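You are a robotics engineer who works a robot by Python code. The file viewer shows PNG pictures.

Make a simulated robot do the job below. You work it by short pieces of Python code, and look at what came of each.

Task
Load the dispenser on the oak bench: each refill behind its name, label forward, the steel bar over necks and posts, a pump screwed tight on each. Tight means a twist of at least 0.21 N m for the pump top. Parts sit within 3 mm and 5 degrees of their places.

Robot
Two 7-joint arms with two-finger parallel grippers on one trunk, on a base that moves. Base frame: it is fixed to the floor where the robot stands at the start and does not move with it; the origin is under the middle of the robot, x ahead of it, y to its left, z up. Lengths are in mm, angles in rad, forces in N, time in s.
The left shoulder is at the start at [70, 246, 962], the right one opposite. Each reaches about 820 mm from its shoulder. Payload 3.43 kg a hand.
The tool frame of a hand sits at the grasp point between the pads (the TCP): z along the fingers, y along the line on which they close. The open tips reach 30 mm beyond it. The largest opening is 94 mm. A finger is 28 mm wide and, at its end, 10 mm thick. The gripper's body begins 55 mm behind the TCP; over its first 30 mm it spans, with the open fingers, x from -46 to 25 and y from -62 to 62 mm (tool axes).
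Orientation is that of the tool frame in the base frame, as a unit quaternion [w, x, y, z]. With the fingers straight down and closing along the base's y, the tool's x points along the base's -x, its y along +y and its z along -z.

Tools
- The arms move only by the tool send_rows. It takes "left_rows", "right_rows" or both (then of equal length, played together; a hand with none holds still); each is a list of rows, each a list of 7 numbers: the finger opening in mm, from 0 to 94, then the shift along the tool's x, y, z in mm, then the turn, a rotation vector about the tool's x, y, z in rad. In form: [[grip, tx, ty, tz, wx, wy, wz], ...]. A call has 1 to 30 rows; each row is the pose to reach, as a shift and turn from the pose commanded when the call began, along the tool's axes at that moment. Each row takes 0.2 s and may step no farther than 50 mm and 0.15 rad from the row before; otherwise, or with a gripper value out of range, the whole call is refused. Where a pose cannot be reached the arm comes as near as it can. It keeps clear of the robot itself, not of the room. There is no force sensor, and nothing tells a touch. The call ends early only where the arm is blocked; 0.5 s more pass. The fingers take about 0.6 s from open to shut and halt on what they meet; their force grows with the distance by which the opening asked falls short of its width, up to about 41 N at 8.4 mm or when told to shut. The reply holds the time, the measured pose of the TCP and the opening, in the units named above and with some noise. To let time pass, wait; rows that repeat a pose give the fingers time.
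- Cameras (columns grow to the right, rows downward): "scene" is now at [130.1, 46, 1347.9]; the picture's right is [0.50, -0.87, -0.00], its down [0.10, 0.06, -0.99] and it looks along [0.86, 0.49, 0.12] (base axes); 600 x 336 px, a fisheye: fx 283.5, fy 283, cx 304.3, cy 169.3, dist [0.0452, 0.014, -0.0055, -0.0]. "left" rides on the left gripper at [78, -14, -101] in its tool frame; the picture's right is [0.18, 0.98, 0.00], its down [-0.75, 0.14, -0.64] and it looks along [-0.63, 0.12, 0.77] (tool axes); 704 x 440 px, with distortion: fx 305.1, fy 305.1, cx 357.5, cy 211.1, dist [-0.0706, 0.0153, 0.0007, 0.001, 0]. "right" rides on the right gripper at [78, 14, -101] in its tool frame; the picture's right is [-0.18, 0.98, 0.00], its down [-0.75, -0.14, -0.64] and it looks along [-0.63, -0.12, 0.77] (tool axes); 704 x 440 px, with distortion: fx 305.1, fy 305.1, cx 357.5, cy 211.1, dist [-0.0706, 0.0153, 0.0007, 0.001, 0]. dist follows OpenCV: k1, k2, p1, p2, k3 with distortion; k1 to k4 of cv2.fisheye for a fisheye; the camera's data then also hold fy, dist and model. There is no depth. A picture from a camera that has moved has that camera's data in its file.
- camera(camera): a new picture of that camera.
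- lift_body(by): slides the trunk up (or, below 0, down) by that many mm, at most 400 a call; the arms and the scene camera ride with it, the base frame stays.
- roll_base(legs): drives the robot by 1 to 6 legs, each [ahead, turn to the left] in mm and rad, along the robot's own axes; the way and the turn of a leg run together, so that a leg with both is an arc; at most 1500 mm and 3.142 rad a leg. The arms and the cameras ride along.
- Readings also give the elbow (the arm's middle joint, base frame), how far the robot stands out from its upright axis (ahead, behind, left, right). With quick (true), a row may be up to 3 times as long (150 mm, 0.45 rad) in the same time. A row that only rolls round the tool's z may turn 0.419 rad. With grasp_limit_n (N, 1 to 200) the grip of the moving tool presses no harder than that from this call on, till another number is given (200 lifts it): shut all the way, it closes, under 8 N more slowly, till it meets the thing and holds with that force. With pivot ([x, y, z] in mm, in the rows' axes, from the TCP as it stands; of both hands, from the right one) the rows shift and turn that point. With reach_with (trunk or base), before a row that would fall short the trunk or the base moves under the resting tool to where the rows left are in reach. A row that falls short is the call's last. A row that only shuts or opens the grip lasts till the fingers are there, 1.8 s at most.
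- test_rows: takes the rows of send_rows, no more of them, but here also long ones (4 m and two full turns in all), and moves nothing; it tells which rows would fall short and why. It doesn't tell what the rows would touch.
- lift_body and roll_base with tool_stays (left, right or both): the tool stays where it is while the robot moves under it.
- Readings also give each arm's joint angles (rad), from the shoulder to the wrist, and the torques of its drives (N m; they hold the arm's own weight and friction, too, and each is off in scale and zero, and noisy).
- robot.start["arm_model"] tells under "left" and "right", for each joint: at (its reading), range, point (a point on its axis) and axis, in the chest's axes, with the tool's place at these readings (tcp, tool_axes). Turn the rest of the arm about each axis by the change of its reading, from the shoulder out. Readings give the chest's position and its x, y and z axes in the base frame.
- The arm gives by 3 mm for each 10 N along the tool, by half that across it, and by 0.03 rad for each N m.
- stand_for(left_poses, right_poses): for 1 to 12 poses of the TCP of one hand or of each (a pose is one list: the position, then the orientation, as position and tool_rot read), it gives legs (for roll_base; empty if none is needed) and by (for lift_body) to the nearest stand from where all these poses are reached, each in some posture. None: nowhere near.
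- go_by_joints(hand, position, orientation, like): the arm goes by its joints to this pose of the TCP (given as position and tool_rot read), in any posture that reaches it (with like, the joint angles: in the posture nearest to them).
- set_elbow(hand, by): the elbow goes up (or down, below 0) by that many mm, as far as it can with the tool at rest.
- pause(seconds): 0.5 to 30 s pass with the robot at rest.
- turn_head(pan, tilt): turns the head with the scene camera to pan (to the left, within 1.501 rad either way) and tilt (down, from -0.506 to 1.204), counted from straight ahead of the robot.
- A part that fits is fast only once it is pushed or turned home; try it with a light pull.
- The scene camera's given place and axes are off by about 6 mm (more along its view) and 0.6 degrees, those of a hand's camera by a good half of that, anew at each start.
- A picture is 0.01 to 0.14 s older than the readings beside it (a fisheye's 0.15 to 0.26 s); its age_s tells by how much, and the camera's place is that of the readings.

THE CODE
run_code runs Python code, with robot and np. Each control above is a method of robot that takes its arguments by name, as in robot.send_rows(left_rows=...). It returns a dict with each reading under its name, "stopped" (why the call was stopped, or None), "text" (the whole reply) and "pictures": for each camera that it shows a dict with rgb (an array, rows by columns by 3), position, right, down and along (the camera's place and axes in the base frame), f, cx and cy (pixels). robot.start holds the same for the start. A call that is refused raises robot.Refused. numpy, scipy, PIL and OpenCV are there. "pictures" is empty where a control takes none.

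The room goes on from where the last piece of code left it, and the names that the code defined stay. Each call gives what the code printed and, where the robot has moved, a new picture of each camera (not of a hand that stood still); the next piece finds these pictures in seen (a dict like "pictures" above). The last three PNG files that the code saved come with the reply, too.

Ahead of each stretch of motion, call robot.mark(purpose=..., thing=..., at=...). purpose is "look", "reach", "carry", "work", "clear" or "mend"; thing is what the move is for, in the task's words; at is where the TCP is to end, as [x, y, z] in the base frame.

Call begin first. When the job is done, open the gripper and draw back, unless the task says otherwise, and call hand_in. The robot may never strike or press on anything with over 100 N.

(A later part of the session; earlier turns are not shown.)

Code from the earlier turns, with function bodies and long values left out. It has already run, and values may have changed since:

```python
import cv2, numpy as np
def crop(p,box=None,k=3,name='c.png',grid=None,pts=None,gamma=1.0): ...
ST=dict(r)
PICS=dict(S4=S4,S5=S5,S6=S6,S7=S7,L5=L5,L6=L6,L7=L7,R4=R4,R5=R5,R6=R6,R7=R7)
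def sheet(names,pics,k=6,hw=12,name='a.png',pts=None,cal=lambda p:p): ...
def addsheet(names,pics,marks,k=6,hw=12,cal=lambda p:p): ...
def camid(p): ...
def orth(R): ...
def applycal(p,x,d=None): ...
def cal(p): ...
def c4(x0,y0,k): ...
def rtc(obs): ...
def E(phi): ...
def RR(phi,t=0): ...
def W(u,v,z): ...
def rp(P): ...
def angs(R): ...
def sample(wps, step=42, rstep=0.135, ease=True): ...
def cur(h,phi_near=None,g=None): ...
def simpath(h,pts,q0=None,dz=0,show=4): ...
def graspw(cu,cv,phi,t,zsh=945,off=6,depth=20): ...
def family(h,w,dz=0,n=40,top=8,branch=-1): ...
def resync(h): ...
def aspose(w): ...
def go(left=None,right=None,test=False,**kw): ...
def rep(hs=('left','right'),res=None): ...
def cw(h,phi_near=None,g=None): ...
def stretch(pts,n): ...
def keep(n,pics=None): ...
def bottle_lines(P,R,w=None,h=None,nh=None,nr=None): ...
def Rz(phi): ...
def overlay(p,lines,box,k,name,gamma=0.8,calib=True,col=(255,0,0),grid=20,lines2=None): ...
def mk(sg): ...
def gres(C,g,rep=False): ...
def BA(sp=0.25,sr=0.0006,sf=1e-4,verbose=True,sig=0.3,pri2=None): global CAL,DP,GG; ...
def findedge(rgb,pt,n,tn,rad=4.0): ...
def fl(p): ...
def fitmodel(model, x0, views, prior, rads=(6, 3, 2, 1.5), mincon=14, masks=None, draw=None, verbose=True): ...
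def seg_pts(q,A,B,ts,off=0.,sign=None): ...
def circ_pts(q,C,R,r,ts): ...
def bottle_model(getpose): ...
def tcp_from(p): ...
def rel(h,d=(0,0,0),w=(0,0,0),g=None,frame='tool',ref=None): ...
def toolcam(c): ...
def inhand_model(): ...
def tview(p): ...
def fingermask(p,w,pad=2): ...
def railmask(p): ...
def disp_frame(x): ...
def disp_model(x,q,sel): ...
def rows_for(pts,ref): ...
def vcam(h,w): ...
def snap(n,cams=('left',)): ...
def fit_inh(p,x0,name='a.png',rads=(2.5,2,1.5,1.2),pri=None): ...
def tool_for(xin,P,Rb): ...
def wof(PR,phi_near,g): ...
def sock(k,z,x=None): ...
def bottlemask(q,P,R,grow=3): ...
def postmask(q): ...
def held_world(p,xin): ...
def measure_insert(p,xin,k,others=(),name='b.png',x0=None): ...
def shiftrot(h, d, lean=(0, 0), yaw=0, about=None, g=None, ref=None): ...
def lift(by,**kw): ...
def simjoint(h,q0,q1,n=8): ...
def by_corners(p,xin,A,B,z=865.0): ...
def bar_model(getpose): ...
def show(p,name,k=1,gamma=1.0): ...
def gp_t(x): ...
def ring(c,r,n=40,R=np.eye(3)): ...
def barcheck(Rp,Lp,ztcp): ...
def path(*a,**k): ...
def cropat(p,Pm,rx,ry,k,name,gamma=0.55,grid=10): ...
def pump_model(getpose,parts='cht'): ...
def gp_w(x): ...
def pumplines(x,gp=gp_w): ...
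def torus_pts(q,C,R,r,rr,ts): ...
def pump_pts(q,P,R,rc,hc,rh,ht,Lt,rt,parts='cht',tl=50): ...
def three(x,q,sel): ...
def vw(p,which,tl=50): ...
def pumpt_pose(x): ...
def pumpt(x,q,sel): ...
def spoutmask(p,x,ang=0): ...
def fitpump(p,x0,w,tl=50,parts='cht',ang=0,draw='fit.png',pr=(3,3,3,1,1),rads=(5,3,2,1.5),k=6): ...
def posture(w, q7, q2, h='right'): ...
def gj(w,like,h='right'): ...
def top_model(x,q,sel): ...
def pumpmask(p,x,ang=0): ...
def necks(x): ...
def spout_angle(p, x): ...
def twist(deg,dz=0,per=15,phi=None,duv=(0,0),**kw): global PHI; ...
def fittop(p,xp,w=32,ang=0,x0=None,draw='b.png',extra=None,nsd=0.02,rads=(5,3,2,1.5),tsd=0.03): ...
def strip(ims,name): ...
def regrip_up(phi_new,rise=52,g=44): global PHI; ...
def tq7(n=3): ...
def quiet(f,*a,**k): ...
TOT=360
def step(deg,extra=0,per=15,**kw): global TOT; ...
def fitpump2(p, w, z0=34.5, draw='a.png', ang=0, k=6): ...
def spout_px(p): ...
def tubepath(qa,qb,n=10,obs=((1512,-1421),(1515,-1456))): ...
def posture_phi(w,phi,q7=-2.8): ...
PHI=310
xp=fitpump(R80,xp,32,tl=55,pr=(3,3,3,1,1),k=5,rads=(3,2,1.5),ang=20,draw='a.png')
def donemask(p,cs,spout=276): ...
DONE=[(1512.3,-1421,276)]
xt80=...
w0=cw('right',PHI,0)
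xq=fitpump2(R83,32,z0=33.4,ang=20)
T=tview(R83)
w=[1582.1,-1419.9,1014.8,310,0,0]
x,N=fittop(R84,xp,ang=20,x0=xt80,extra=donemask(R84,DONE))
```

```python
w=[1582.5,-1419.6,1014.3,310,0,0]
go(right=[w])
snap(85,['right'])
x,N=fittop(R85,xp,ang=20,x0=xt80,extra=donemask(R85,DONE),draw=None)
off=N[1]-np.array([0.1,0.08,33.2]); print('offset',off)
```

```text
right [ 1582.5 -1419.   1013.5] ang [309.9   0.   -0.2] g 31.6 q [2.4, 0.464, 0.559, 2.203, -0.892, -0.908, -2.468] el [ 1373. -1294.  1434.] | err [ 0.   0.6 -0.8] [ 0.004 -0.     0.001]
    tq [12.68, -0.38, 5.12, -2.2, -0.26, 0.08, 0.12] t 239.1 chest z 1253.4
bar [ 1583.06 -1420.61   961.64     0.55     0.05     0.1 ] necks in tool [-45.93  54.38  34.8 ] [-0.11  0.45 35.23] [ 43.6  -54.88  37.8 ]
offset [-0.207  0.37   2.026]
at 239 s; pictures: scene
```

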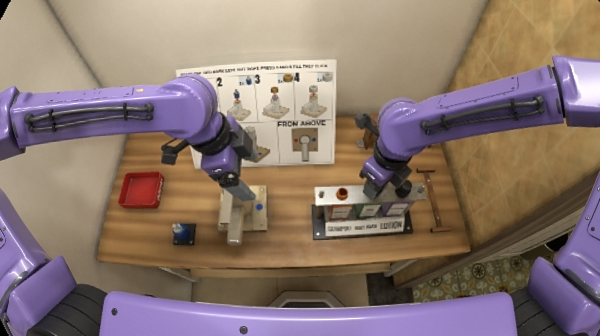

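```python
lift(-4)
snap(86,['right'])
x,N=fittop(R86,xp,ang=20,x0=xt80,extra=donemask(R86,DONE),draw=None)
off=N[1]-np.array([0.1,0.08,33.2]); print('offset',off)
```

```text
chest 1253.4 -> 1250.6 None
left [ 1850.7 -1420.6  1080.2] ang [ 0.8 14.9  0.3] g 80.0 q [2.342, 0.841, 0.827, 2.279, -0.859, -1.096, -0.089] el [ 2182. -1288.  1380.] | err [ 0.7 -0.6 -0.8] [-0.005  0.001  0.001]
    tq [13.05, -1.62, 5.01, -3.87, 0.07, -0.07, 0.05] t 239.9 chest z 1250.6
right [ 1582.8 -1419.6  1012.5] ang [309.8  -0.1   0.1] g 31.6 q [2.4, 0.475, 0.567, 2.204, -0.897, -0.922, -2.457] el [ 1369. -1289.  1428.] | err [ 0.3 -0.   2.2] [-0.002  0.002  0.003]
    tq [10.53, -0.64, 4.17, -1.18, 0.08, 0.2, 0.06] t 239.9 chest z 1250.6
bar [ 1581.73 -1420.33   961.71     0.53     0.05     0.1 ] necks in tool [-45.8   54.62  34.03] [ 0.02  0.69 34.37] [ 43.71 -54.65  36.85]
offset [-0.084  0.61   1.172]
at 240 s; pictures: scene, left
```

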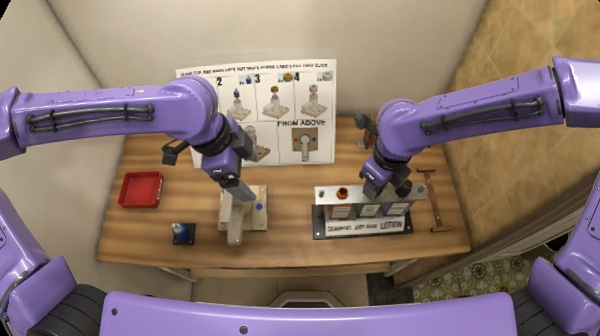

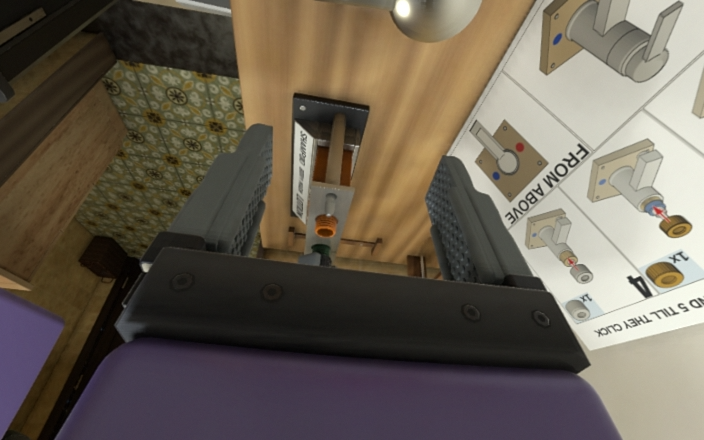

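```python
w0=cw('right',PHI,0); print(w0)
w=list(w0); w[0]-=0.7; w[1]-=1.25; w[2]+=0.5
go(right=path([w0,w],step=0.8))
snap(87,['right','left'])
x,N=fittop(R87,xp,ang=20,x0=xt80,extra=donemask(R87,DONE),draw=None)
off=N[1]-np.array([0.1,0.08,33.2]); print('offset',off)
crop(L87,(295,230,345,270),16,'c.png',gamma=0.6,grid=10); crop(R87,(325,100,400,150),14,'b.png',gamma=0.55,grid=10);
```

```text
[np.float64(1582.5), np.float64(-1419.6), np.float64(1010.3), np.float64(310.0), np.float64(-0.0), 0]
right [ 1582.6 -1420.   1012.6] ang [309.8  -0.1  -0.2] g 31.6 q [2.4, 0.478, 0.567, 2.203, -0.892, -0.925, -2.464] el [ 1369. -1290.  1430.] | err [0.8 0.9 1.8] [0.004 0.002 0.003]
    tq [11.1, -0.06, 4.51, -2.78, -0.3, -0.1, 0.03] t 240.5 chest z 1250.4
bar [ 1583.04 -1420.81   961.47     0.64     0.06     0.27] necks in tool [-45.74  54.46  33.9 ] [ 0.08  0.52 34.46] [ 43.57 -54.97  37.16]
offset [-0.022  0.445  1.257]
at 241 s; pictures: scene, c.png, b.png
```

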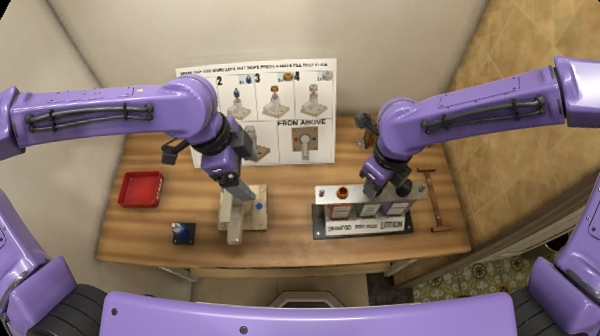

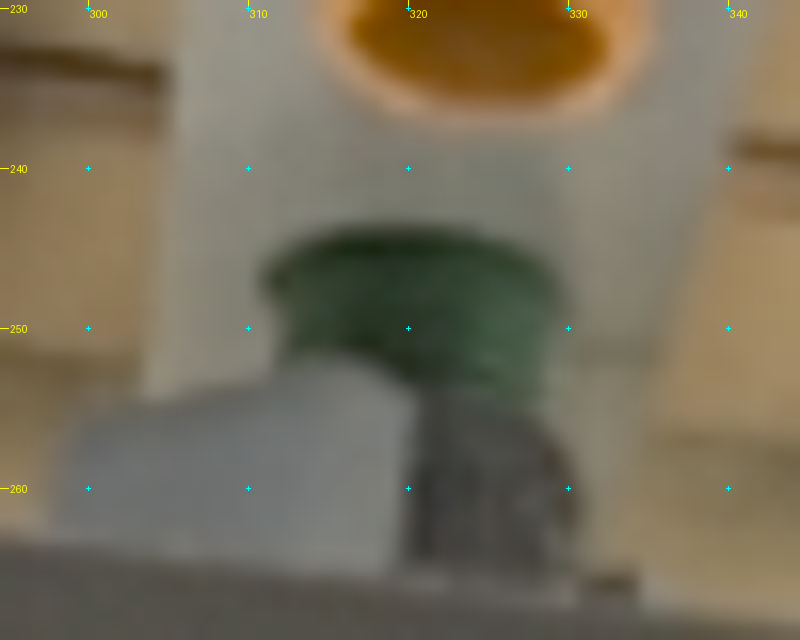

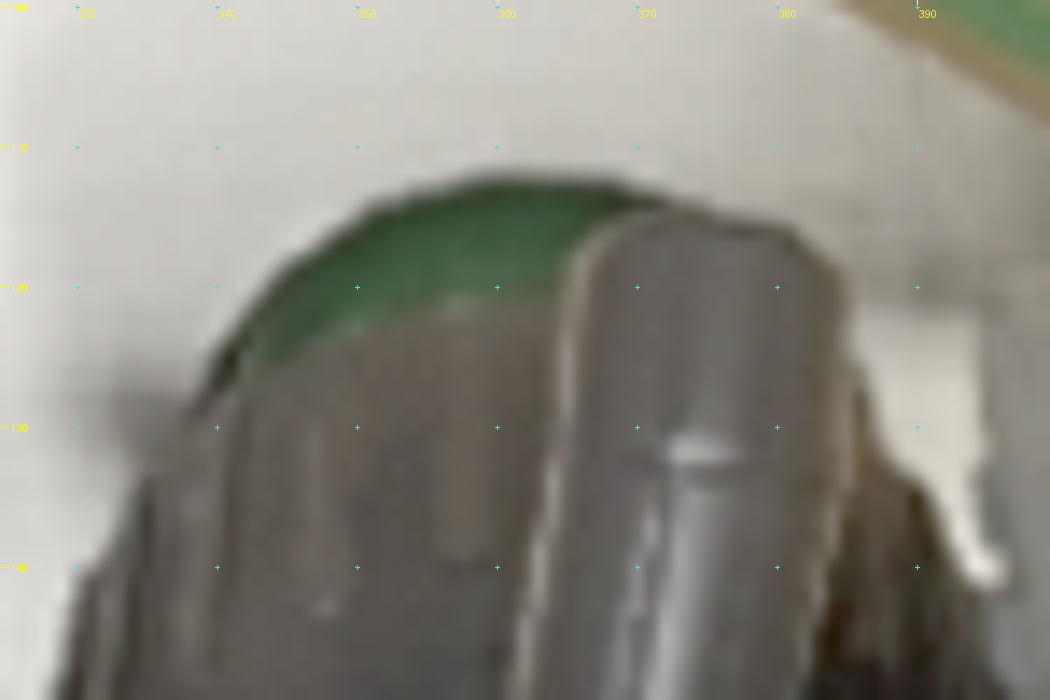

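```python
w0=cw('right',PHI,0)
w=list(w0); w[0]-=0.9; w[1]-=1.3
go(right=path([w0,w],step=0.8))
snap(88,['right','left'])
x,N=fittop(R88,xp,ang=20,x0=xt80,extra=donemask(R88,DONE),draw=None)
off=N[1]-np.array([0.1,0.08,33.2]); print('offset',off)
crop(L88,(295,230,345,270),16,'c.png',gamma=0.6,grid=10); crop(R88,(325,100,400,150),14,'b.png',gamma=0.55,grid=10);
```

```text
right [ 1581.2 -1421.1  1010.8] ang [309.8  -0.1  -0.3] g 31.6 q [2.395, 0.482, 0.564, 2.197, -0.892, -0.925, -2.471] el [ 1370. -1292.  1428.] | err [0.3 1.1 0. ] [0.006 0.002 0.003]
    tq [13.69, 0.46, 5.15, -3.0, -0.28, -0.2, 0.0] t 241.6 chest z 1250.6
bar [ 1584.2  -1419.65   962.2      0.52     0.06     0.1 ] necks in tool [-46.16  51.9   31.47] [-0.33 -2.02 31.89] [ 43.4  -57.34  34.47]
offset [-0.426 -2.105 -1.306]
at 242 s; pictures: scene, c.png, b.png
```

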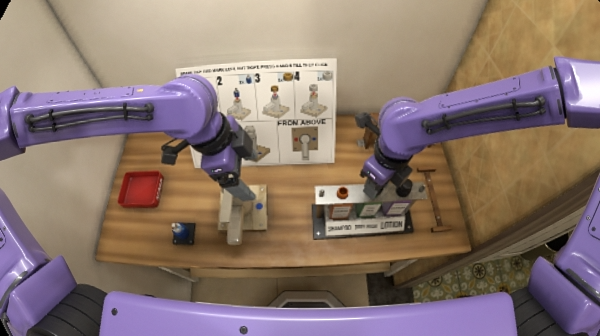

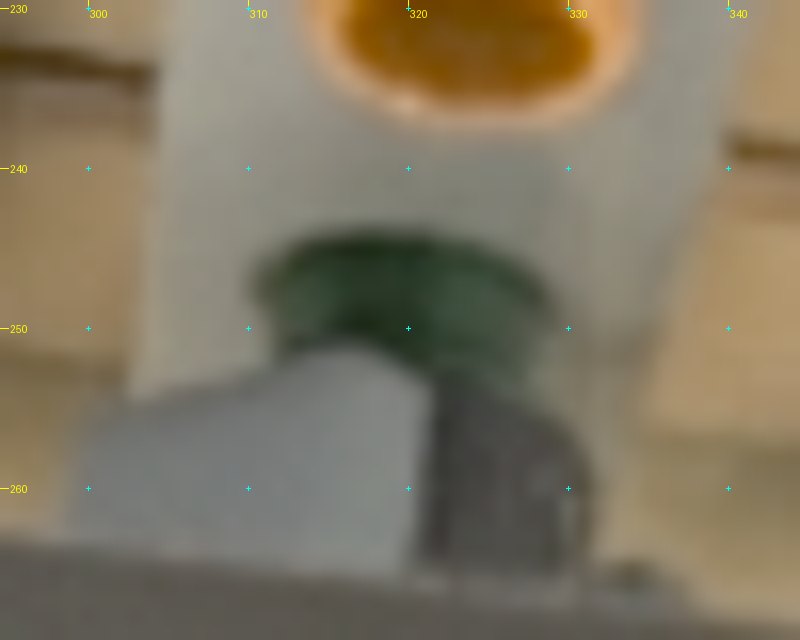

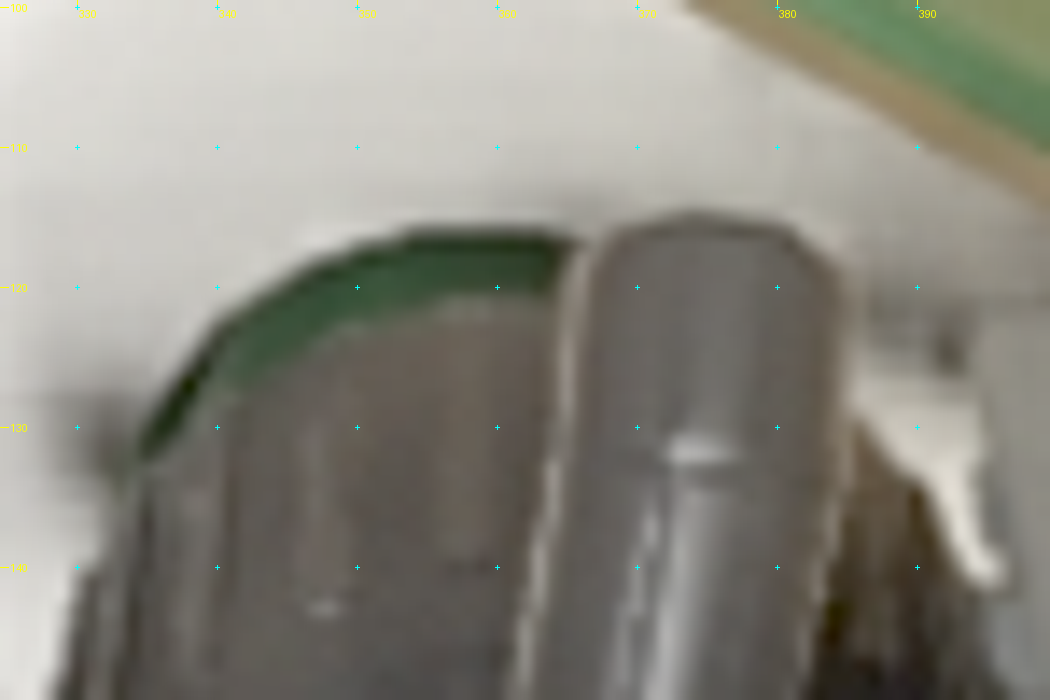

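```python
w0=cw('right',PHI,0); w=[1581.9,-1421.0,1004.3,310,0,0]
go(right=path([w0,w],step=2.5))
snap(89,['right','left'])
x,N=fittop(R89,xp,ang=20,x0=xt80,extra=donemask(R89,DONE),draw=None)
off=N[1]-np.array([0.1,0.08,33.2]); print('offset',off)
```

```text
right [ 1582.5 -1421.5  1005.7] ang [309.8  -0.1  -0.3] g 31.6 q [2.382, 0.471, 0.56, 2.196, -0.908, -0.911, -2.463] el [ 1371. -1297.  1424.] | err [ 0.6 -0.5  1.4] [0.006 0.002 0.003]
    tq [11.93, -0.64, 5.11, -1.34, -0.27, 0.16, 0.09] t 242.5 chest z 1250.8
bar [ 1584.48 -1421.29   962.77     0.84     0.06     0.22] necks in tool [-45.95  52.97  26.88] [-0.34 -1.14 27.43] [ 43.41 -56.42  30.14]
offset [-0.44  -1.218 -5.765]
at 243 s; pictures: scene, right
```

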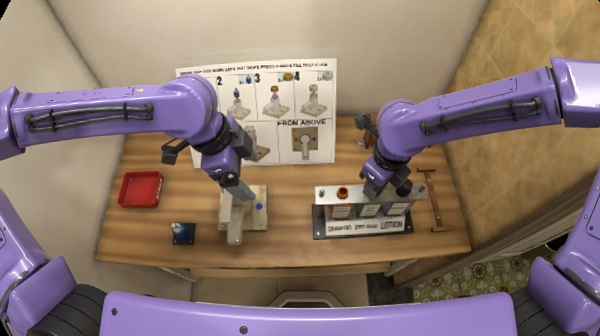

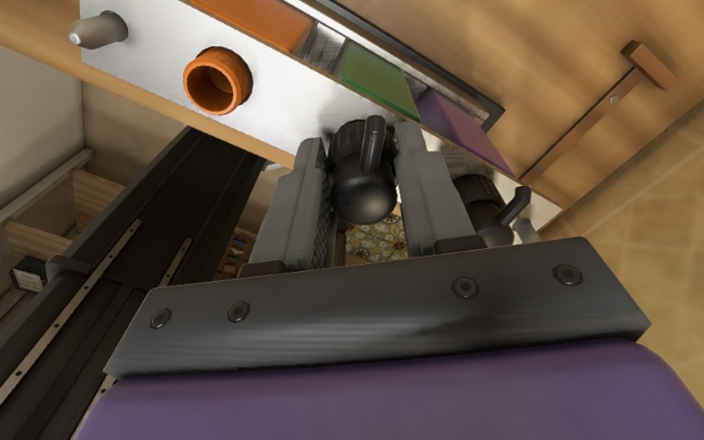

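```python
robot.mark(purpose='work',thing='pump',at=list(W(1582.6,-1420.6,1001)))
def stroke(deg,dz,uv=None,**kw):
    global PHI,TOT
    w0=cw('right',PHI,0); n=int(np.ceil(abs(deg)/15)); uv=w0[:2] if uv is None else uv
    t=np.r_[0.4,np.linspace(1.3,n-0.9,n-1),n-0.3,n]/n if n>3 else np.arange(1,n+1)/n
    rows=[]
    for f in t:
        a=min(1,f*n/3)
        rows.append([w0[0]+(uv[0]-w0[0])*a,w0[1]+(uv[1]-w0[1])*a,w0[2]+dz*f,w0[3]-deg*f,0,0])
    assert len(rows)<=30 and np.abs(np.diff([w0[3]]+[r[3] for r in rows])).max()<20
    r=go(right=rows,**kw); PHI=w0[3]-deg; TOT+=deg; return r
TOT=0
stroke(360,-3.2,uv=(1582.6,-1420.6),grasp_limit_n=16)
snap(90,['right','left'])
x,N=fittop(R90,xp,ang=20,x0=xt80,extra=donemask(R90,DONE),draw=None)
xq=fitpump2(R90,32,z0=33.4,ang=20); print('overlap',xq[2]-N[1][2])
```

```text
right [ 1581.9 -1420.9  1003.9] ang [310.3   0.2   0. ] g 31.6 q [2.667, -0.272, 0.22, 2.192, 0.447, -0.515, 2.573] el [ 1574. -1255.  1484.] | err [-0.7 -0.3  2.8] [-0.    -0.004 -0.005]
    tq [9.77, 4.26, 0.27, -2.78, 0.11, 0.21, 0.09] t 248.3 chest z 1250.2
bar [ 1582.83 -1420.91   962.78     0.98     0.06     0.08] necks in tool [-46.63  53.11  24.27] [-0.79 -0.82 24.39] [ 43.55 -55.63  26.67]
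fit [ 0.218  0.098 32.793  0.017 -0.001] sd [0.152 0.08  0.228 0.1   0.1  ] n 40 med 0.1518008407492661
overlap 8.403415874165724
at 248 s; pictures: scene, right, a.png
```

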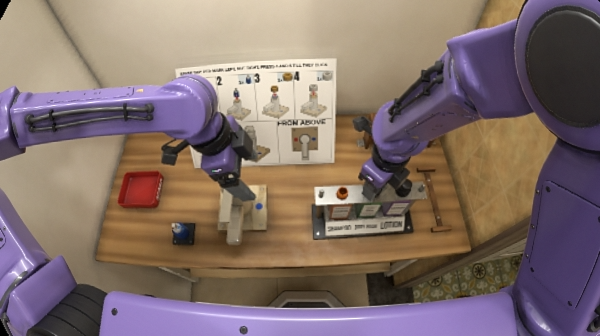

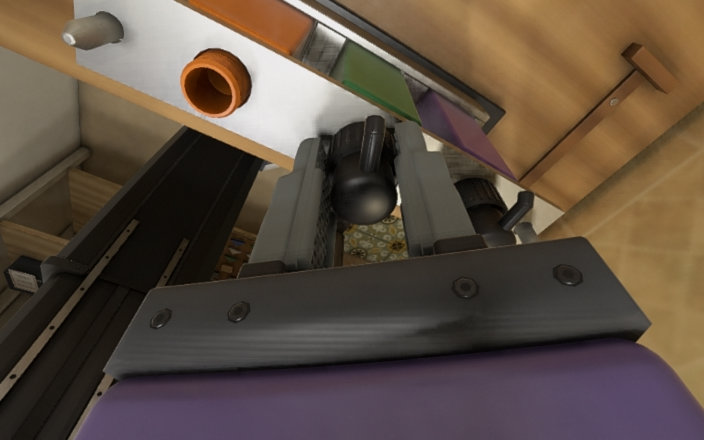

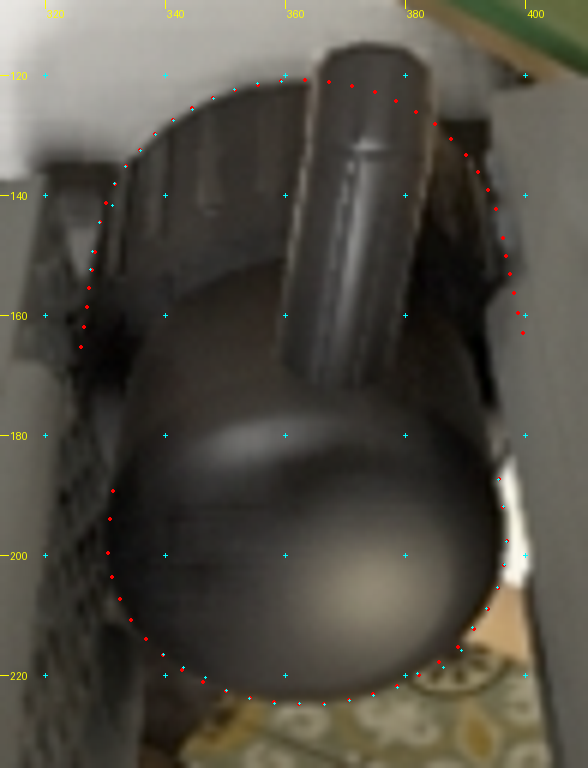

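```python
posture_phi.__defaults__=(-2.7,)
NS=90
def pic(cams=('right',)):
    global NS
    NS+=1; snap(NS,list(cams)); return PICS['R%d'%NS]
def regrip(phi_new,uv,ang,zdown):
    zc=regrip_up(phi_new)
    w0=cw('right',PHI,44); w=[uv[0],uv[1],zdown,PHI,0,41]
    r=go(right=path([w0,w],step=18)); assert not r['stopped']
    p=pic(); xq=fitpump2(p,41,ang=ang)
    return xq
xq=regrip(310,(1582.6,-1420.6),20,1004.0)
```

```text
right [ 1583.1 -1419.1  1055.7] ang [310.3   0.1   0. ] g 43.8 q [2.84, -0.255, 0.236, 2.215, 0.476, -0.688, 2.637] el [ 1570. -1214.  1509.] | err [ 0.5  1.5 -0.2] [-0.    -0.002 -0.005]
    tq [11.25, 5.1, -1.68, -4.21, -0.06, -0.11, 0.11] t 250.1 chest z 1249.4
[ 2.62  0.35  0.48  2.21 -0.58 -0.87 -2.7 ] [ 1404. -1255.  1477.]
right [ 1582.2 -1420.8  1055.1] ang [309.9   0.1   0.2] g 43.8 q [2.608, 0.365, 0.496, 2.215, -0.607, -0.89, -2.663] el [ 1399. -1257.  1477.] | err [-0.4 -0.2 -0.8] [-0.004 -0.002  0.001]
    tq [12.25, 0.92, 4.38, -3.3, -0.21, 0.11, 0.03] t 255.6 chest z 1249.6
right [ 1583.3 -1420.7  1003.9] ang [310.    0.1   0.1] g 41.7 q [2.478, 0.286, 0.452, 2.196, -0.749, -0.726, -2.635] el [ 1420. -1290.  1456.] | err [ 0.7 -0.1 -0.1] [-0.002 -0.002 -0.001]
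    tq [13.6, 0.11, 4.29, -3.14, -0.07, 0.0, 0.02] t 257.5 chest z 1249.6
fit [-0.176  0.857 33.61   0.043 -0.009] sd [0.136 0.057 0.22  0.109 0.1  ] n 60 med 0.19046307961459774
at 258 s; pictures: scene, right, a.png
```

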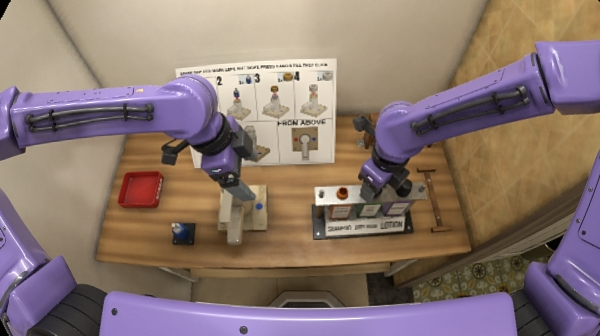

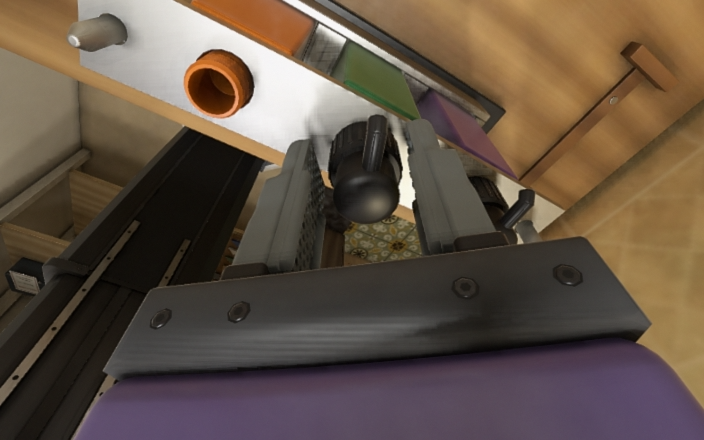

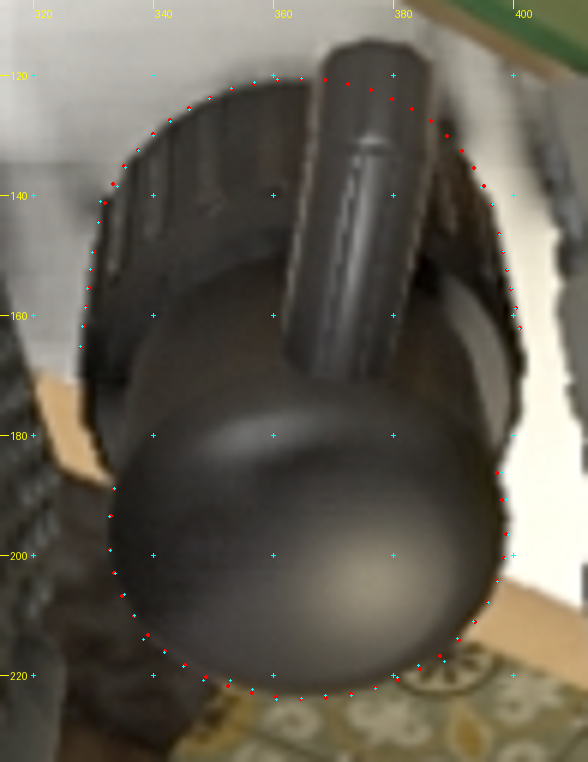

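```python
robot.mark(purpose='work',thing='pump',at=list(W(1582.6,-1420.6,1001)))
go(right=[cw('right',PHI,0)],grasp_limit_n=16)
r=stroke(360,-3.2,uv=(1582.6,-1420.6))
p=pic()
x,N=fittop(p,xq,ang=20,x0=xt80,extra=donemask(p,DONE),draw=None)
xq=fitpump2(p,32,z0=33.6,ang=20,draw='b.png'); print('overlap',xq[2]-N[1][2])
if not r['stopped'] and ST['right_joint torques'][6]<0.24:
    xq=regrip(310,(1582.6,-1420.6),20,1001.5)
```

```text
right [ 1583.1 -1420.9  1004. ] ang [310.    0.2   0.2] g 31.5 q [2.478, 0.286, 0.452, 2.196, -0.749, -0.728, -2.635] el [ 1420. -1289.  1454.] | err [ 0.5 -0.3  0. ] [-0.004 -0.004 -0.001]
    tq [13.33, 0.64, 4.47, -2.08, 0.12, 0.38, 0.11] t 258.5 chest z 1249.6
right [ 1582.4 -1421.1  1000.3] ang [310.    0.2  -0.1] g 31.5 q [2.662, -0.281, 0.216, 2.187, 0.466, -0.518, 2.56] el [ 1577. -1255.  1484.] | err [-0.2 -0.5 -0.5] [ 0.002 -0.004 -0.001]
    tq [11.18, 3.83, -1.17, -3.77, -0.13, 0.35, 0.09] t 264.3 chest z 1250.0
bar [ 1581.93 -1419.61   962.62     1.04     0.06     0.08] necks in tool [-46.93  53.46  22.47] [-1.35 -0.68 22.55] [ 42.64 -55.78  24.8 ]
fit [-0.504  0.117 34.02   0.01  -0.008] sd [0.151 0.086 0.233 0.099 0.101] n 41 med 0.1546015411440946
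overlap 11.465272331213601
right [ 1583.1 -1419.1  1051.3] ang [309.9  -0.1   0.1] g 43.7 q [2.834, -0.269, 0.234, 2.217, 0.496, -0.675, 2.621] el [ 1572. -1212.  1504.] | err [ 0.5  1.5 -1. ] [-0.002  0.002  0.001]
    tq [11.82, 4.98, -0.86, -4.73, -0.04, -0.06, 0.12] t 266.2 chest z 1250.0
[ 2.61  0.34  0.48  2.21 -0.59 -0.86 -2.7 ] [ 1406. -1257.  1476.]
right [ 1582.3 -1419.6  1052.5] ang [309.9   0.2  -0.1] g 43.7 q [2.601, 0.361, 0.49, 2.213, -0.607, -0.88, -2.67] el [ 1399. -1257.  1473.] | err [-0.3  1.   0.2] [ 0.002 -0.004  0.001]
    tq [12.08, 0.58, 4.34, -3.89, -0.12, -0.04, 0.04] t 271.7 chest z 1249.8
right [ 1581.7 -1419.1  1001.1] ang [310.   -0.    0.1] g 40.6 q [2.48, 0.279, 0.442, 2.204, -0.761, -0.702, -2.637] el [ 1421. -1289.  1458.] | err [-0.9  1.5 -0.4] [-0.002  0.    -0.001]
    tq [12.52, 0.41, 3.49, -2.57, -0.2, 0.12, 0.08] t 273.2 chest z 1249.8
fit [ 1.636  0.396 33.69   0.038 -0.037] sd [0.137 0.059 0.217 0.108 0.12 ] n 59 med 0.1853423207656773
at 273 s; pictures: scene, right, b.png, a.png
```

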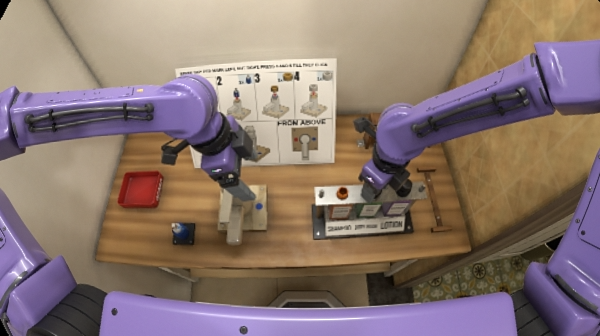

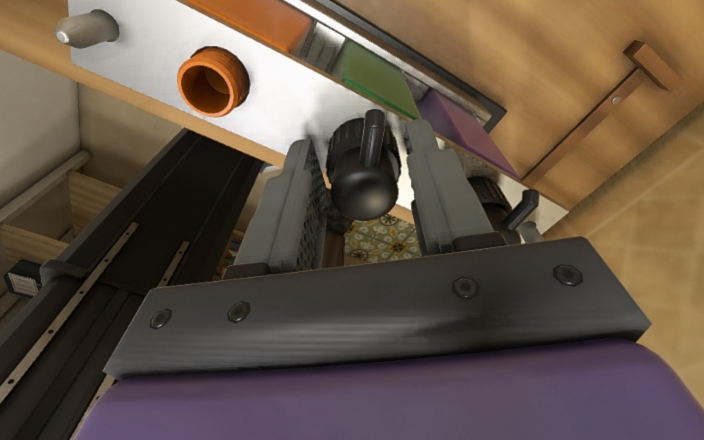

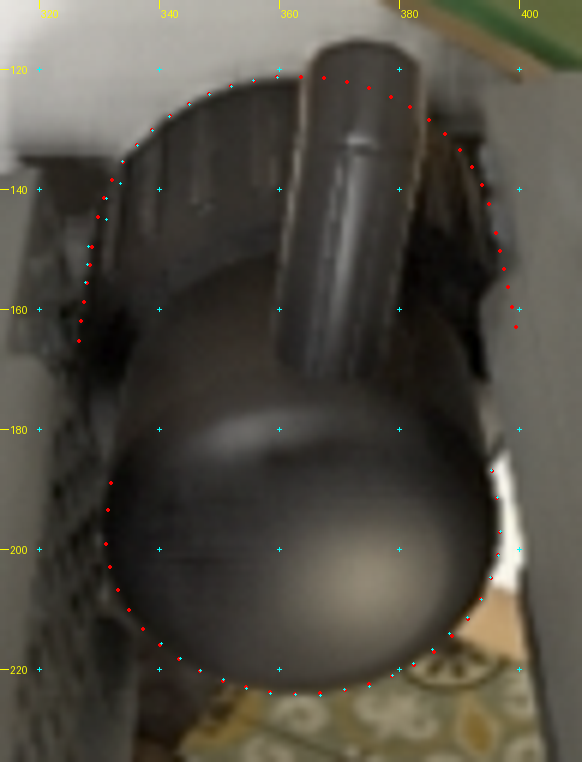

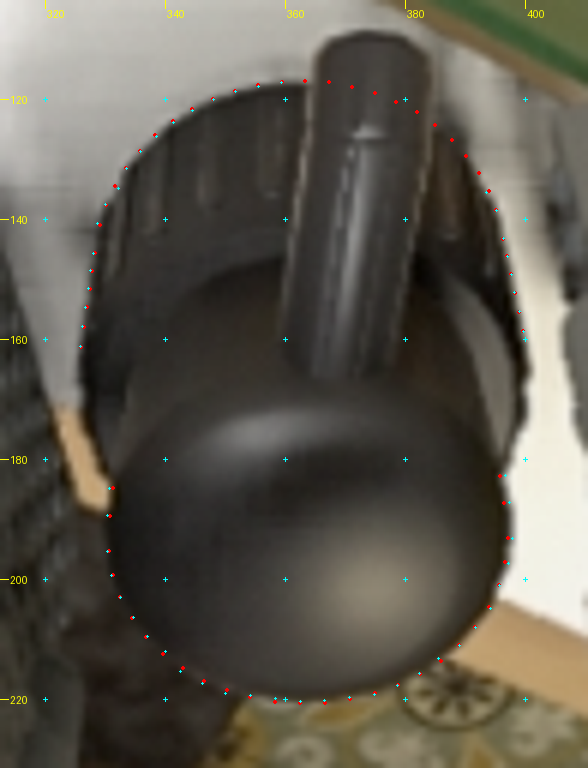

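```python
w=cw('right',PHI,41); e=rp(E(310)); w[0]+=0.6*e[0]; w[1]+=0.6*e[1]
go(right=[w]); p=pic(); xq=fitpump2(p,41,ang=20)
if abs(xq[0])<1.1:
    robot.mark(purpose='work',thing='pump',at=list(W(1582.6,-1420.6,998.5)))
    go(right=[cw('right',PHI,0)],grasp_limit_n=16)
    r=stroke(345,-3.0,uv=(1582.6,-1420.6))
    p=pic()
    x,N=fittop(p,xq,ang=20,x0=xt80,extra=donemask(p,DONE),draw=None)
    xq=fitpump2(p,32,z0=33.6,ang=20,draw='b.png'); print('overlap',xq[2]-N[1][2],TOT)
```

```text
right [ 1582.6 -1419.7  1001.4] ang [310.   -0.    0.1] g 40.6 q [2.478, 0.279, 0.442, 2.201, -0.759, -0.703, -2.639] el [ 1421. -1289.  1458.] | err [-0.4  1.4 -0.1] [-0.002  0.    -0.001]
    tq [12.72, 1.2, 4.15, -2.78, -0.02, -0.08, -0.02] t 273.7 chest z 1249.8
fit [ 0.969 -0.129 33.704  0.003 -0.046] sd [0.138 0.058 0.218 0.093 0.133] n 58 med 0.18340721446389047
right [ 1582.8 -1420.2  1001.3] ang [310.2  -0.    0.1] g 31.7 q [2.475, 0.279, 0.443, 2.196, -0.756, -0.71, -2.641] el [ 1423. -1292.  1454.] | err [-0.2  0.9 -0.2] [-0.002  0.    -0.003]
    tq [12.7, 1.14, 3.99, -3.56, 0.14, -0.16, -0.01] t 275.0 chest z 1249.8
right [ 1582.6 -1420.6   998. ] ang [324.9   0.1  -0.1] g 31.7 q [2.648, -0.258, 0.223, 2.189, 0.401, -0.497, 2.344] el [ 1571. -1256.  1480.] | err [ 0.  -0.  -0.5] [ 0.002 -0.002  0.001]
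    tq [13.41, 3.6, -0.03, -4.14, 0.27, 0.36, 0.05] t 280.7 chest z 1249.0
bar [ 1584.21 -1421.23   962.1      1.05     0.06     0.07] necks in tool [-58.45  40.06  18.69] [-0.44 -0.48 18.89] [ 56.21 -42.45  21.25]
fit [ 0.5    0.116 33.883 -0.003 -0.012] sd [0.146 0.092 0.216 0.098 0.102] n 41 med 0.11039238437141122
overlap 14.990250817597438 1065
at 281 s; pictures: scene, right, a.png, b.png
```

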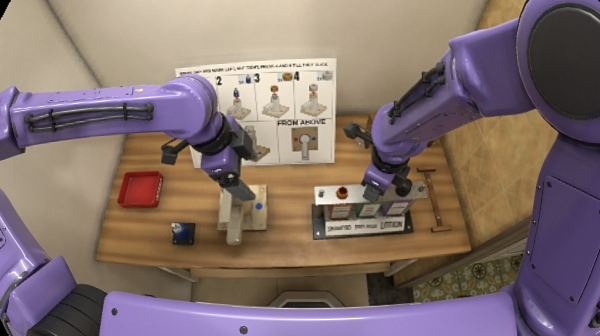

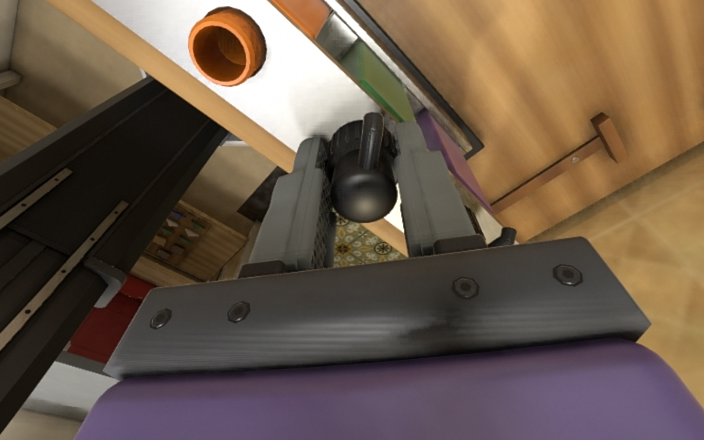

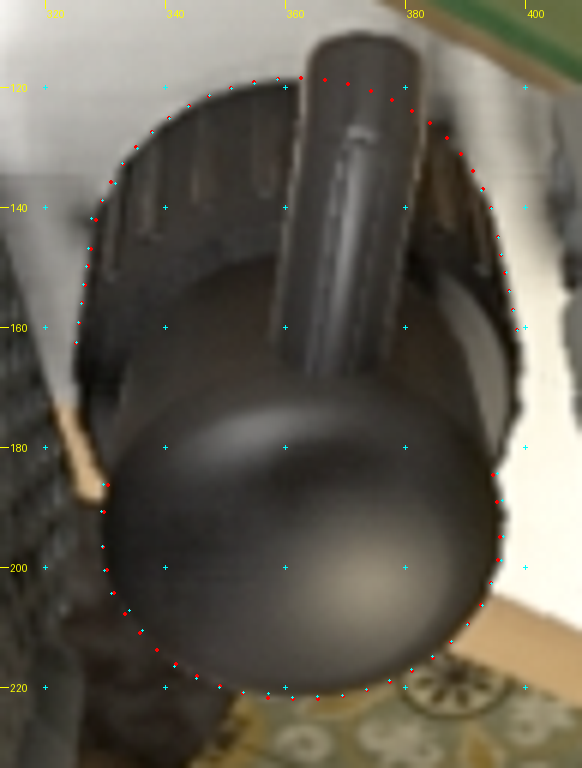

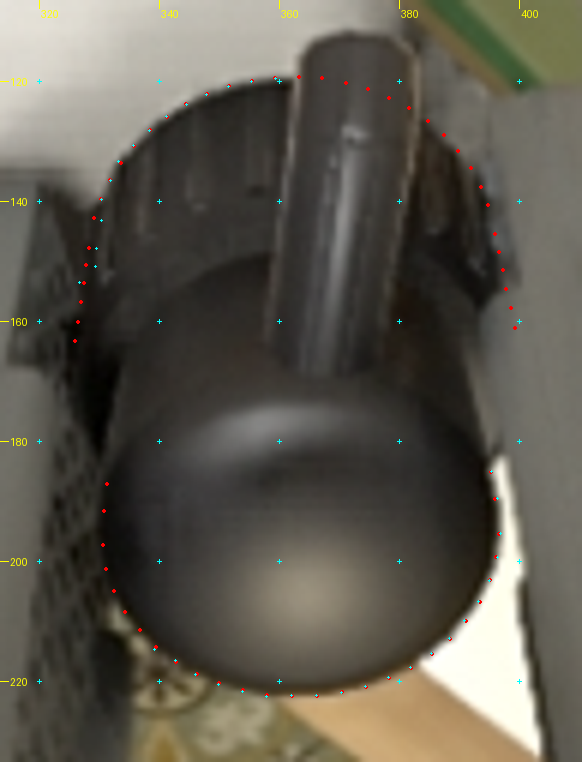

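```python
ims=[crop(PICS['R%d'%NS],(345,105,405,185),4,'t.png',gamma=0.55,grid=10)]
t,st=step(17,per=7,grasp_limit_n=200)
ims.append(crop(pic(),(345,105,405,185),4,'t.png',gamma=0.55,grid=10))
while t<0.47 and not st and ST['right_joint angles'][6]<2.9:
    t,st=step(4)
    ims.append(crop(pic(),(345,105,405,185),4,'t.png',gamma=0.55,grid=10))
strip(ims,'strip3.png')
```

```text
tot 1082 phi -52.0 err [-0.   0.6 -0.7] z 997.7 lag -0.09 g 31.0 q2 -0.269 q7 2.609 tq1 11.78 tq7 0.16 
tot 1086 phi -56.0 err [-0.  -0.1 -0. ] z 998.3 lag -0.29 g 31.0 q2 -0.279 q7 2.651 tq1 12.78 tq7 0.13 
tot 1090 phi -60.0 err [-0.1 -0.  -0. ] z 998.3 lag -0.49 g 31.0 q2 -0.293 q7 2.695 tq1 11.84 tq7 0.38 
tot 1094 phi -64.0 err [-0.2 -0.2  0. ] z 998.3 lag -0.77 g 31.0 q2 -0.284 q7 2.779 tq1 13.59 tq7 0.5
at 284 s; pictures: scene, right, t.png, strip3.png
```

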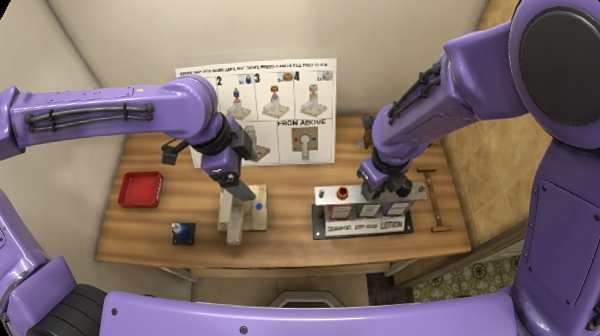

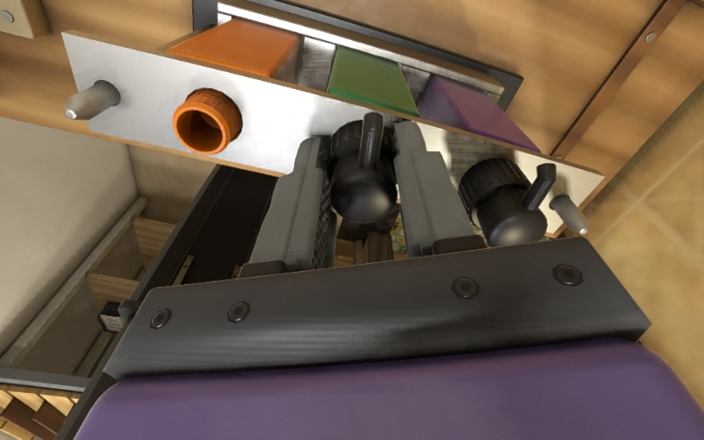

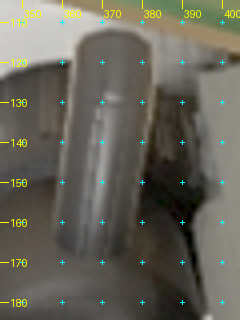

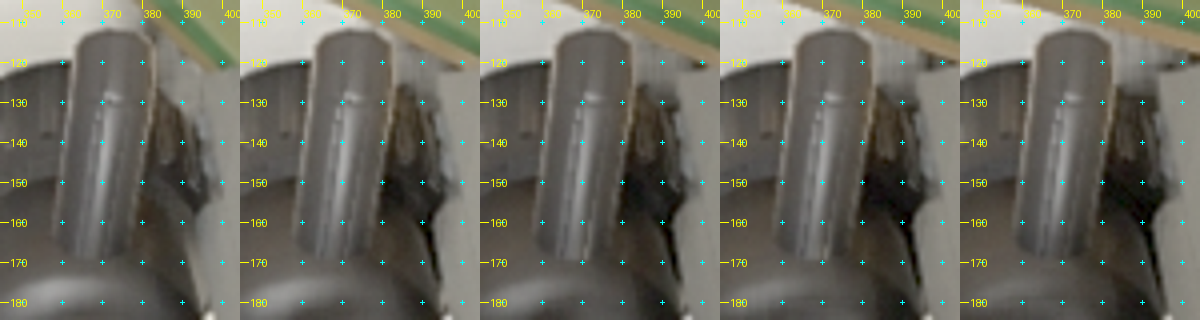

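```python
p=PICS['R%d'%NS]; print(NS)
crop(p,(150,10,560,170),4,'b.png',gamma=0.8,grid=20)
crop(p,(315,35,435,130),10,'a.png',gamma=0.8,grid=10);
```

```text
99
at 284 s; pictures: b.png, a.png
```

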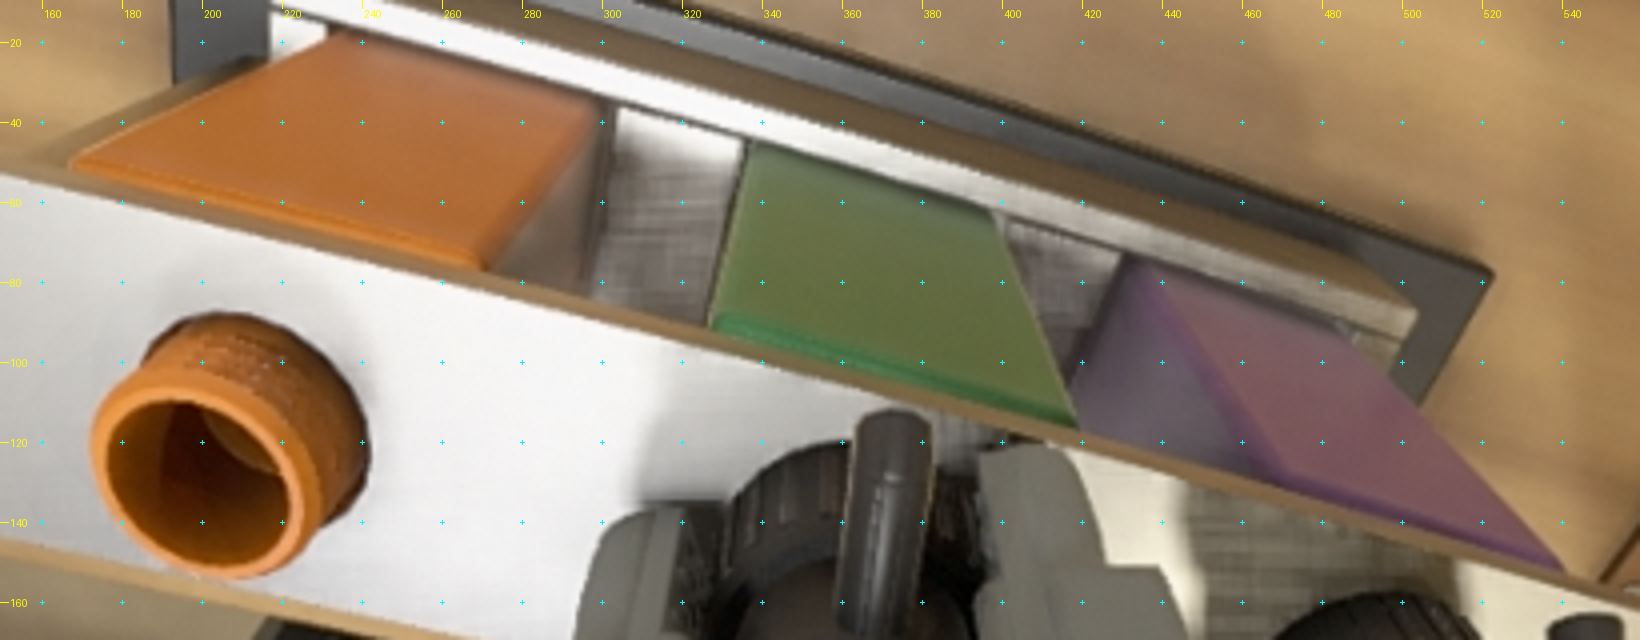

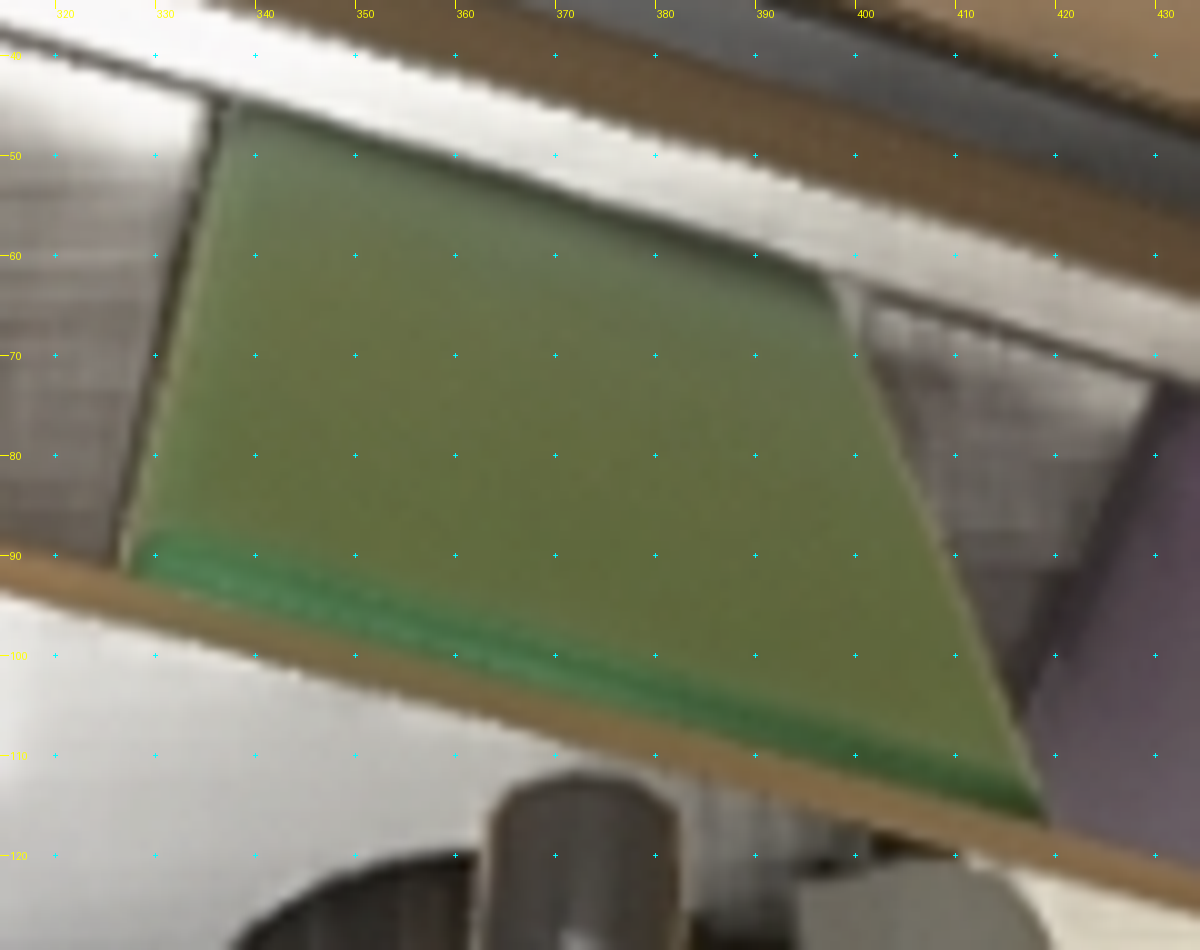

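```python
DONE=[(1512.3,-1421,276),(1582.6,-1420.6,277)]
w0=cw('right',PHI,44); o=list(map(float,w0)); o[3]+=0.8
P3=[1366.8,-1656.0]
up=[o,o]+path([o,[o[0],o[1],1043,PHI+1,0,44]],step=22)
wps=[up[-1],[1574,-1445,1064,PHI+22,0,45],[1480,-1560,1064,20,0,48],[1372,-1650,1042,96,0,50],[*P3,1018,100,0,50]]
s=path(wps,step=42,rstep=0.145); print(len(up),len(s))
q1=simpath('right',up+s,show=3)
q2=simpath('right',path([wps[-1],[*P3,974,100,0,0]])+path([[*P3,974,100,0,0],[*P3,1130,100,0,0]]),q0=q1,show=2)
go(right=up+s,test=True);
```

```text
6 21
   [ 1583. -1421.  1009.   -63.     0.] [ 2.69 -0.28  0.22  2.2   0.47 -0.54  2.79] err 0.0 0.0 el [ 1575. -1246.  1486.]
   [ 1583. -1421.  1043.   -63.     0.] [ 2.8  -0.27  0.23  2.21  0.48 -0.65  2.84] err 0.0 0.0 el [ 1573. -1219.  1502.]
   [ 1574. -1444.  1064.   -42.     0.] [ 2.79 -0.18  0.21  2.13  0.34 -0.74  2.61] err 0.0 0.0 el [ 1547. -1224.  1506.]
   [ 1545. -1488.  1064.   -18.     0.] [ 2.67 -0.04  0.16  1.98  0.15 -0.8   2.27] err 0.0 0.0 el [ 1506. -1256.  1493.]
   [ 1502. -1538.  1064.     7.     0.] [ 2.53  0.13  0.15  1.78 -0.02 -0.92  1.9 ] err 0.0 0.0 el [ 1456. -1284.  1469.]
   [ 1463. -1576.  1064.    31.     0.] [ 2.42  0.27  0.2   1.59 -0.15 -1.05  1.52] err 0.0 0.0 el [ 1415. -1301.  1441.]
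   [ 1428. -1604.  1061.    56.     0.] [ 2.31  0.39  0.28  1.43 -0.25 -1.17  1.12] err 0.0 0.0 el [ 1384. -1312.  1411.]
   [ 1393. -1631.  1052.    81.     0.] [ 2.17  0.48  0.39  1.23 -0.32 -1.29  0.67] err 0.0 0.0 el [ 1364. -1324.  1375.]
   [ 1367. -1656.  1018.   100.     0.] [ 1.98  0.49  0.49  1.01 -0.35 -1.34  0.28] err 0.0 0.0 el [ 1362. -1343.  1329.]
   [ 1367. -1656.   974.   100.     0.] [ 1.88  0.48  0.5   0.97 -0.37 -1.26  0.24] err 0.0 0.0 el [ 1365. -1351.  1305.]
   [ 1367. -1656.  1033.   100.     0.] [ 2.01  0.5   0.49  1.02 -0.34 -1.37  0.29] err 0.0 0.0 el [ 1361. -1340.  1337.]
   [ 1367. -1656.  1109.   100.     0.] [ 2.14  0.49  0.5   1.   -0.26 -1.55  0.35] err 0.0 0.0 el [ 1362. -1327.  1367.]
   [ 1367. -1656.  1130.   100.     0.] [ 2.16  0.49  0.51  0.99 -0.23 -1.6   0.37] err 0.0 0.0 el [ 1364. -1325.  1374.]
every row is in reach
at 284 s; pictures: scene
```

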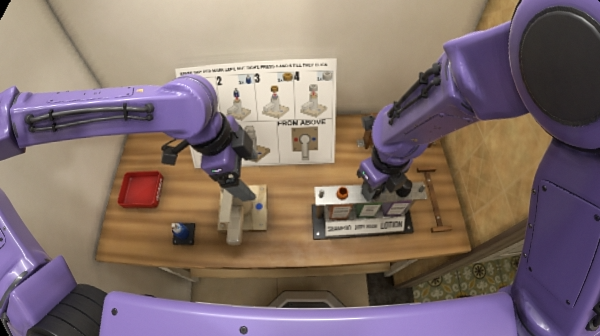

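```python
up=[o,o]+path([o,[o[0],o[1],1048,PHI+1,0,48]],step=24)
qa=quiet(simpath,'right',up)
best=None
for q7 in np.arange(-0.5,1.0,0.01):
    q,ph,el,e=posture([*P3,1020],q7,0.25); d=abs(ph-100)
    if best is None or d<best[0]: best=(d,q,ph,el)
print(best); qb=best[1]
simjoint('right',qa,qb,10)
```

```text
(np.float64(0.0484165323318706), array([ 2.055,  0.25 ,  0.045,  1.011,  0.157, -1.224,  0.02 ]), np.float64(99.95158346766813), array([ 1415., -1357.,  1354.]))
[ 1583. -1421.  1048.] [297.  -0.   0.] tip z 1018 el [ 1572. -1215.  1504.] wrist [ 1583. -1421.  1238.]
[ 1591. -1452.  1053.] [315.  -2.  -2.] tip z 1021 el [ 1557. -1236.  1498.] wrist [ 1582. -1453.  1243.]
[ 1593. -1484.  1057.] [333.  -4.  -2.] tip z 1024 el [ 1541. -1255.  1489.] wrist [ 1577. -1484.  1247.]
[ 1588. -1515.  1060.] [350.  -6.  -1.] tip z 1028 el [ 1525. -1274.  1478.] wrist [ 1567. -1515.  1249.]
[ 1576. -1545.  1061.] [ 7. -7.  1.] tip z 1028 el [ 1509. -1291.  1466.] wrist [ 1551. -1544.  1249.]
[ 1556. -1574.  1059.] [24. -7.  4.] tip z 1025 el [ 1493. -1307.  1451.] wrist [ 1530. -1572.  1248.]
[ 1530. -1599.  1055.] [40. -5.  6.] tip z 1020 el [ 1478. -1321.  1434.] wrist [ 1505. -1596.  1244.]
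[ 1497. -1621.  1049.] [55. -3.  6.] tip z 1014 el [ 1462. -1333.  1416.] wrist [ 1475. -1618.  1238.]
[ 1458. -1639.  1041.] [70. -1.  5.] tip z 1006 el [ 1446. -1343.  1396.] wrist [ 1442. -1635.  1230.]
[ 1415. -1650.  1031.] [85.  0.  3.] tip z 998 el [ 1431. -1351.  1375.] wrist [ 1405. -1648.  1220.]
[ 1367. -1656.  1020.] [100.  -0.   0.] tip z 990 el [ 1415. -1357.  1354.] wrist [ 1367. -1656.  1210.]
at 284 s; pictures: none, as the robot has not moved
```

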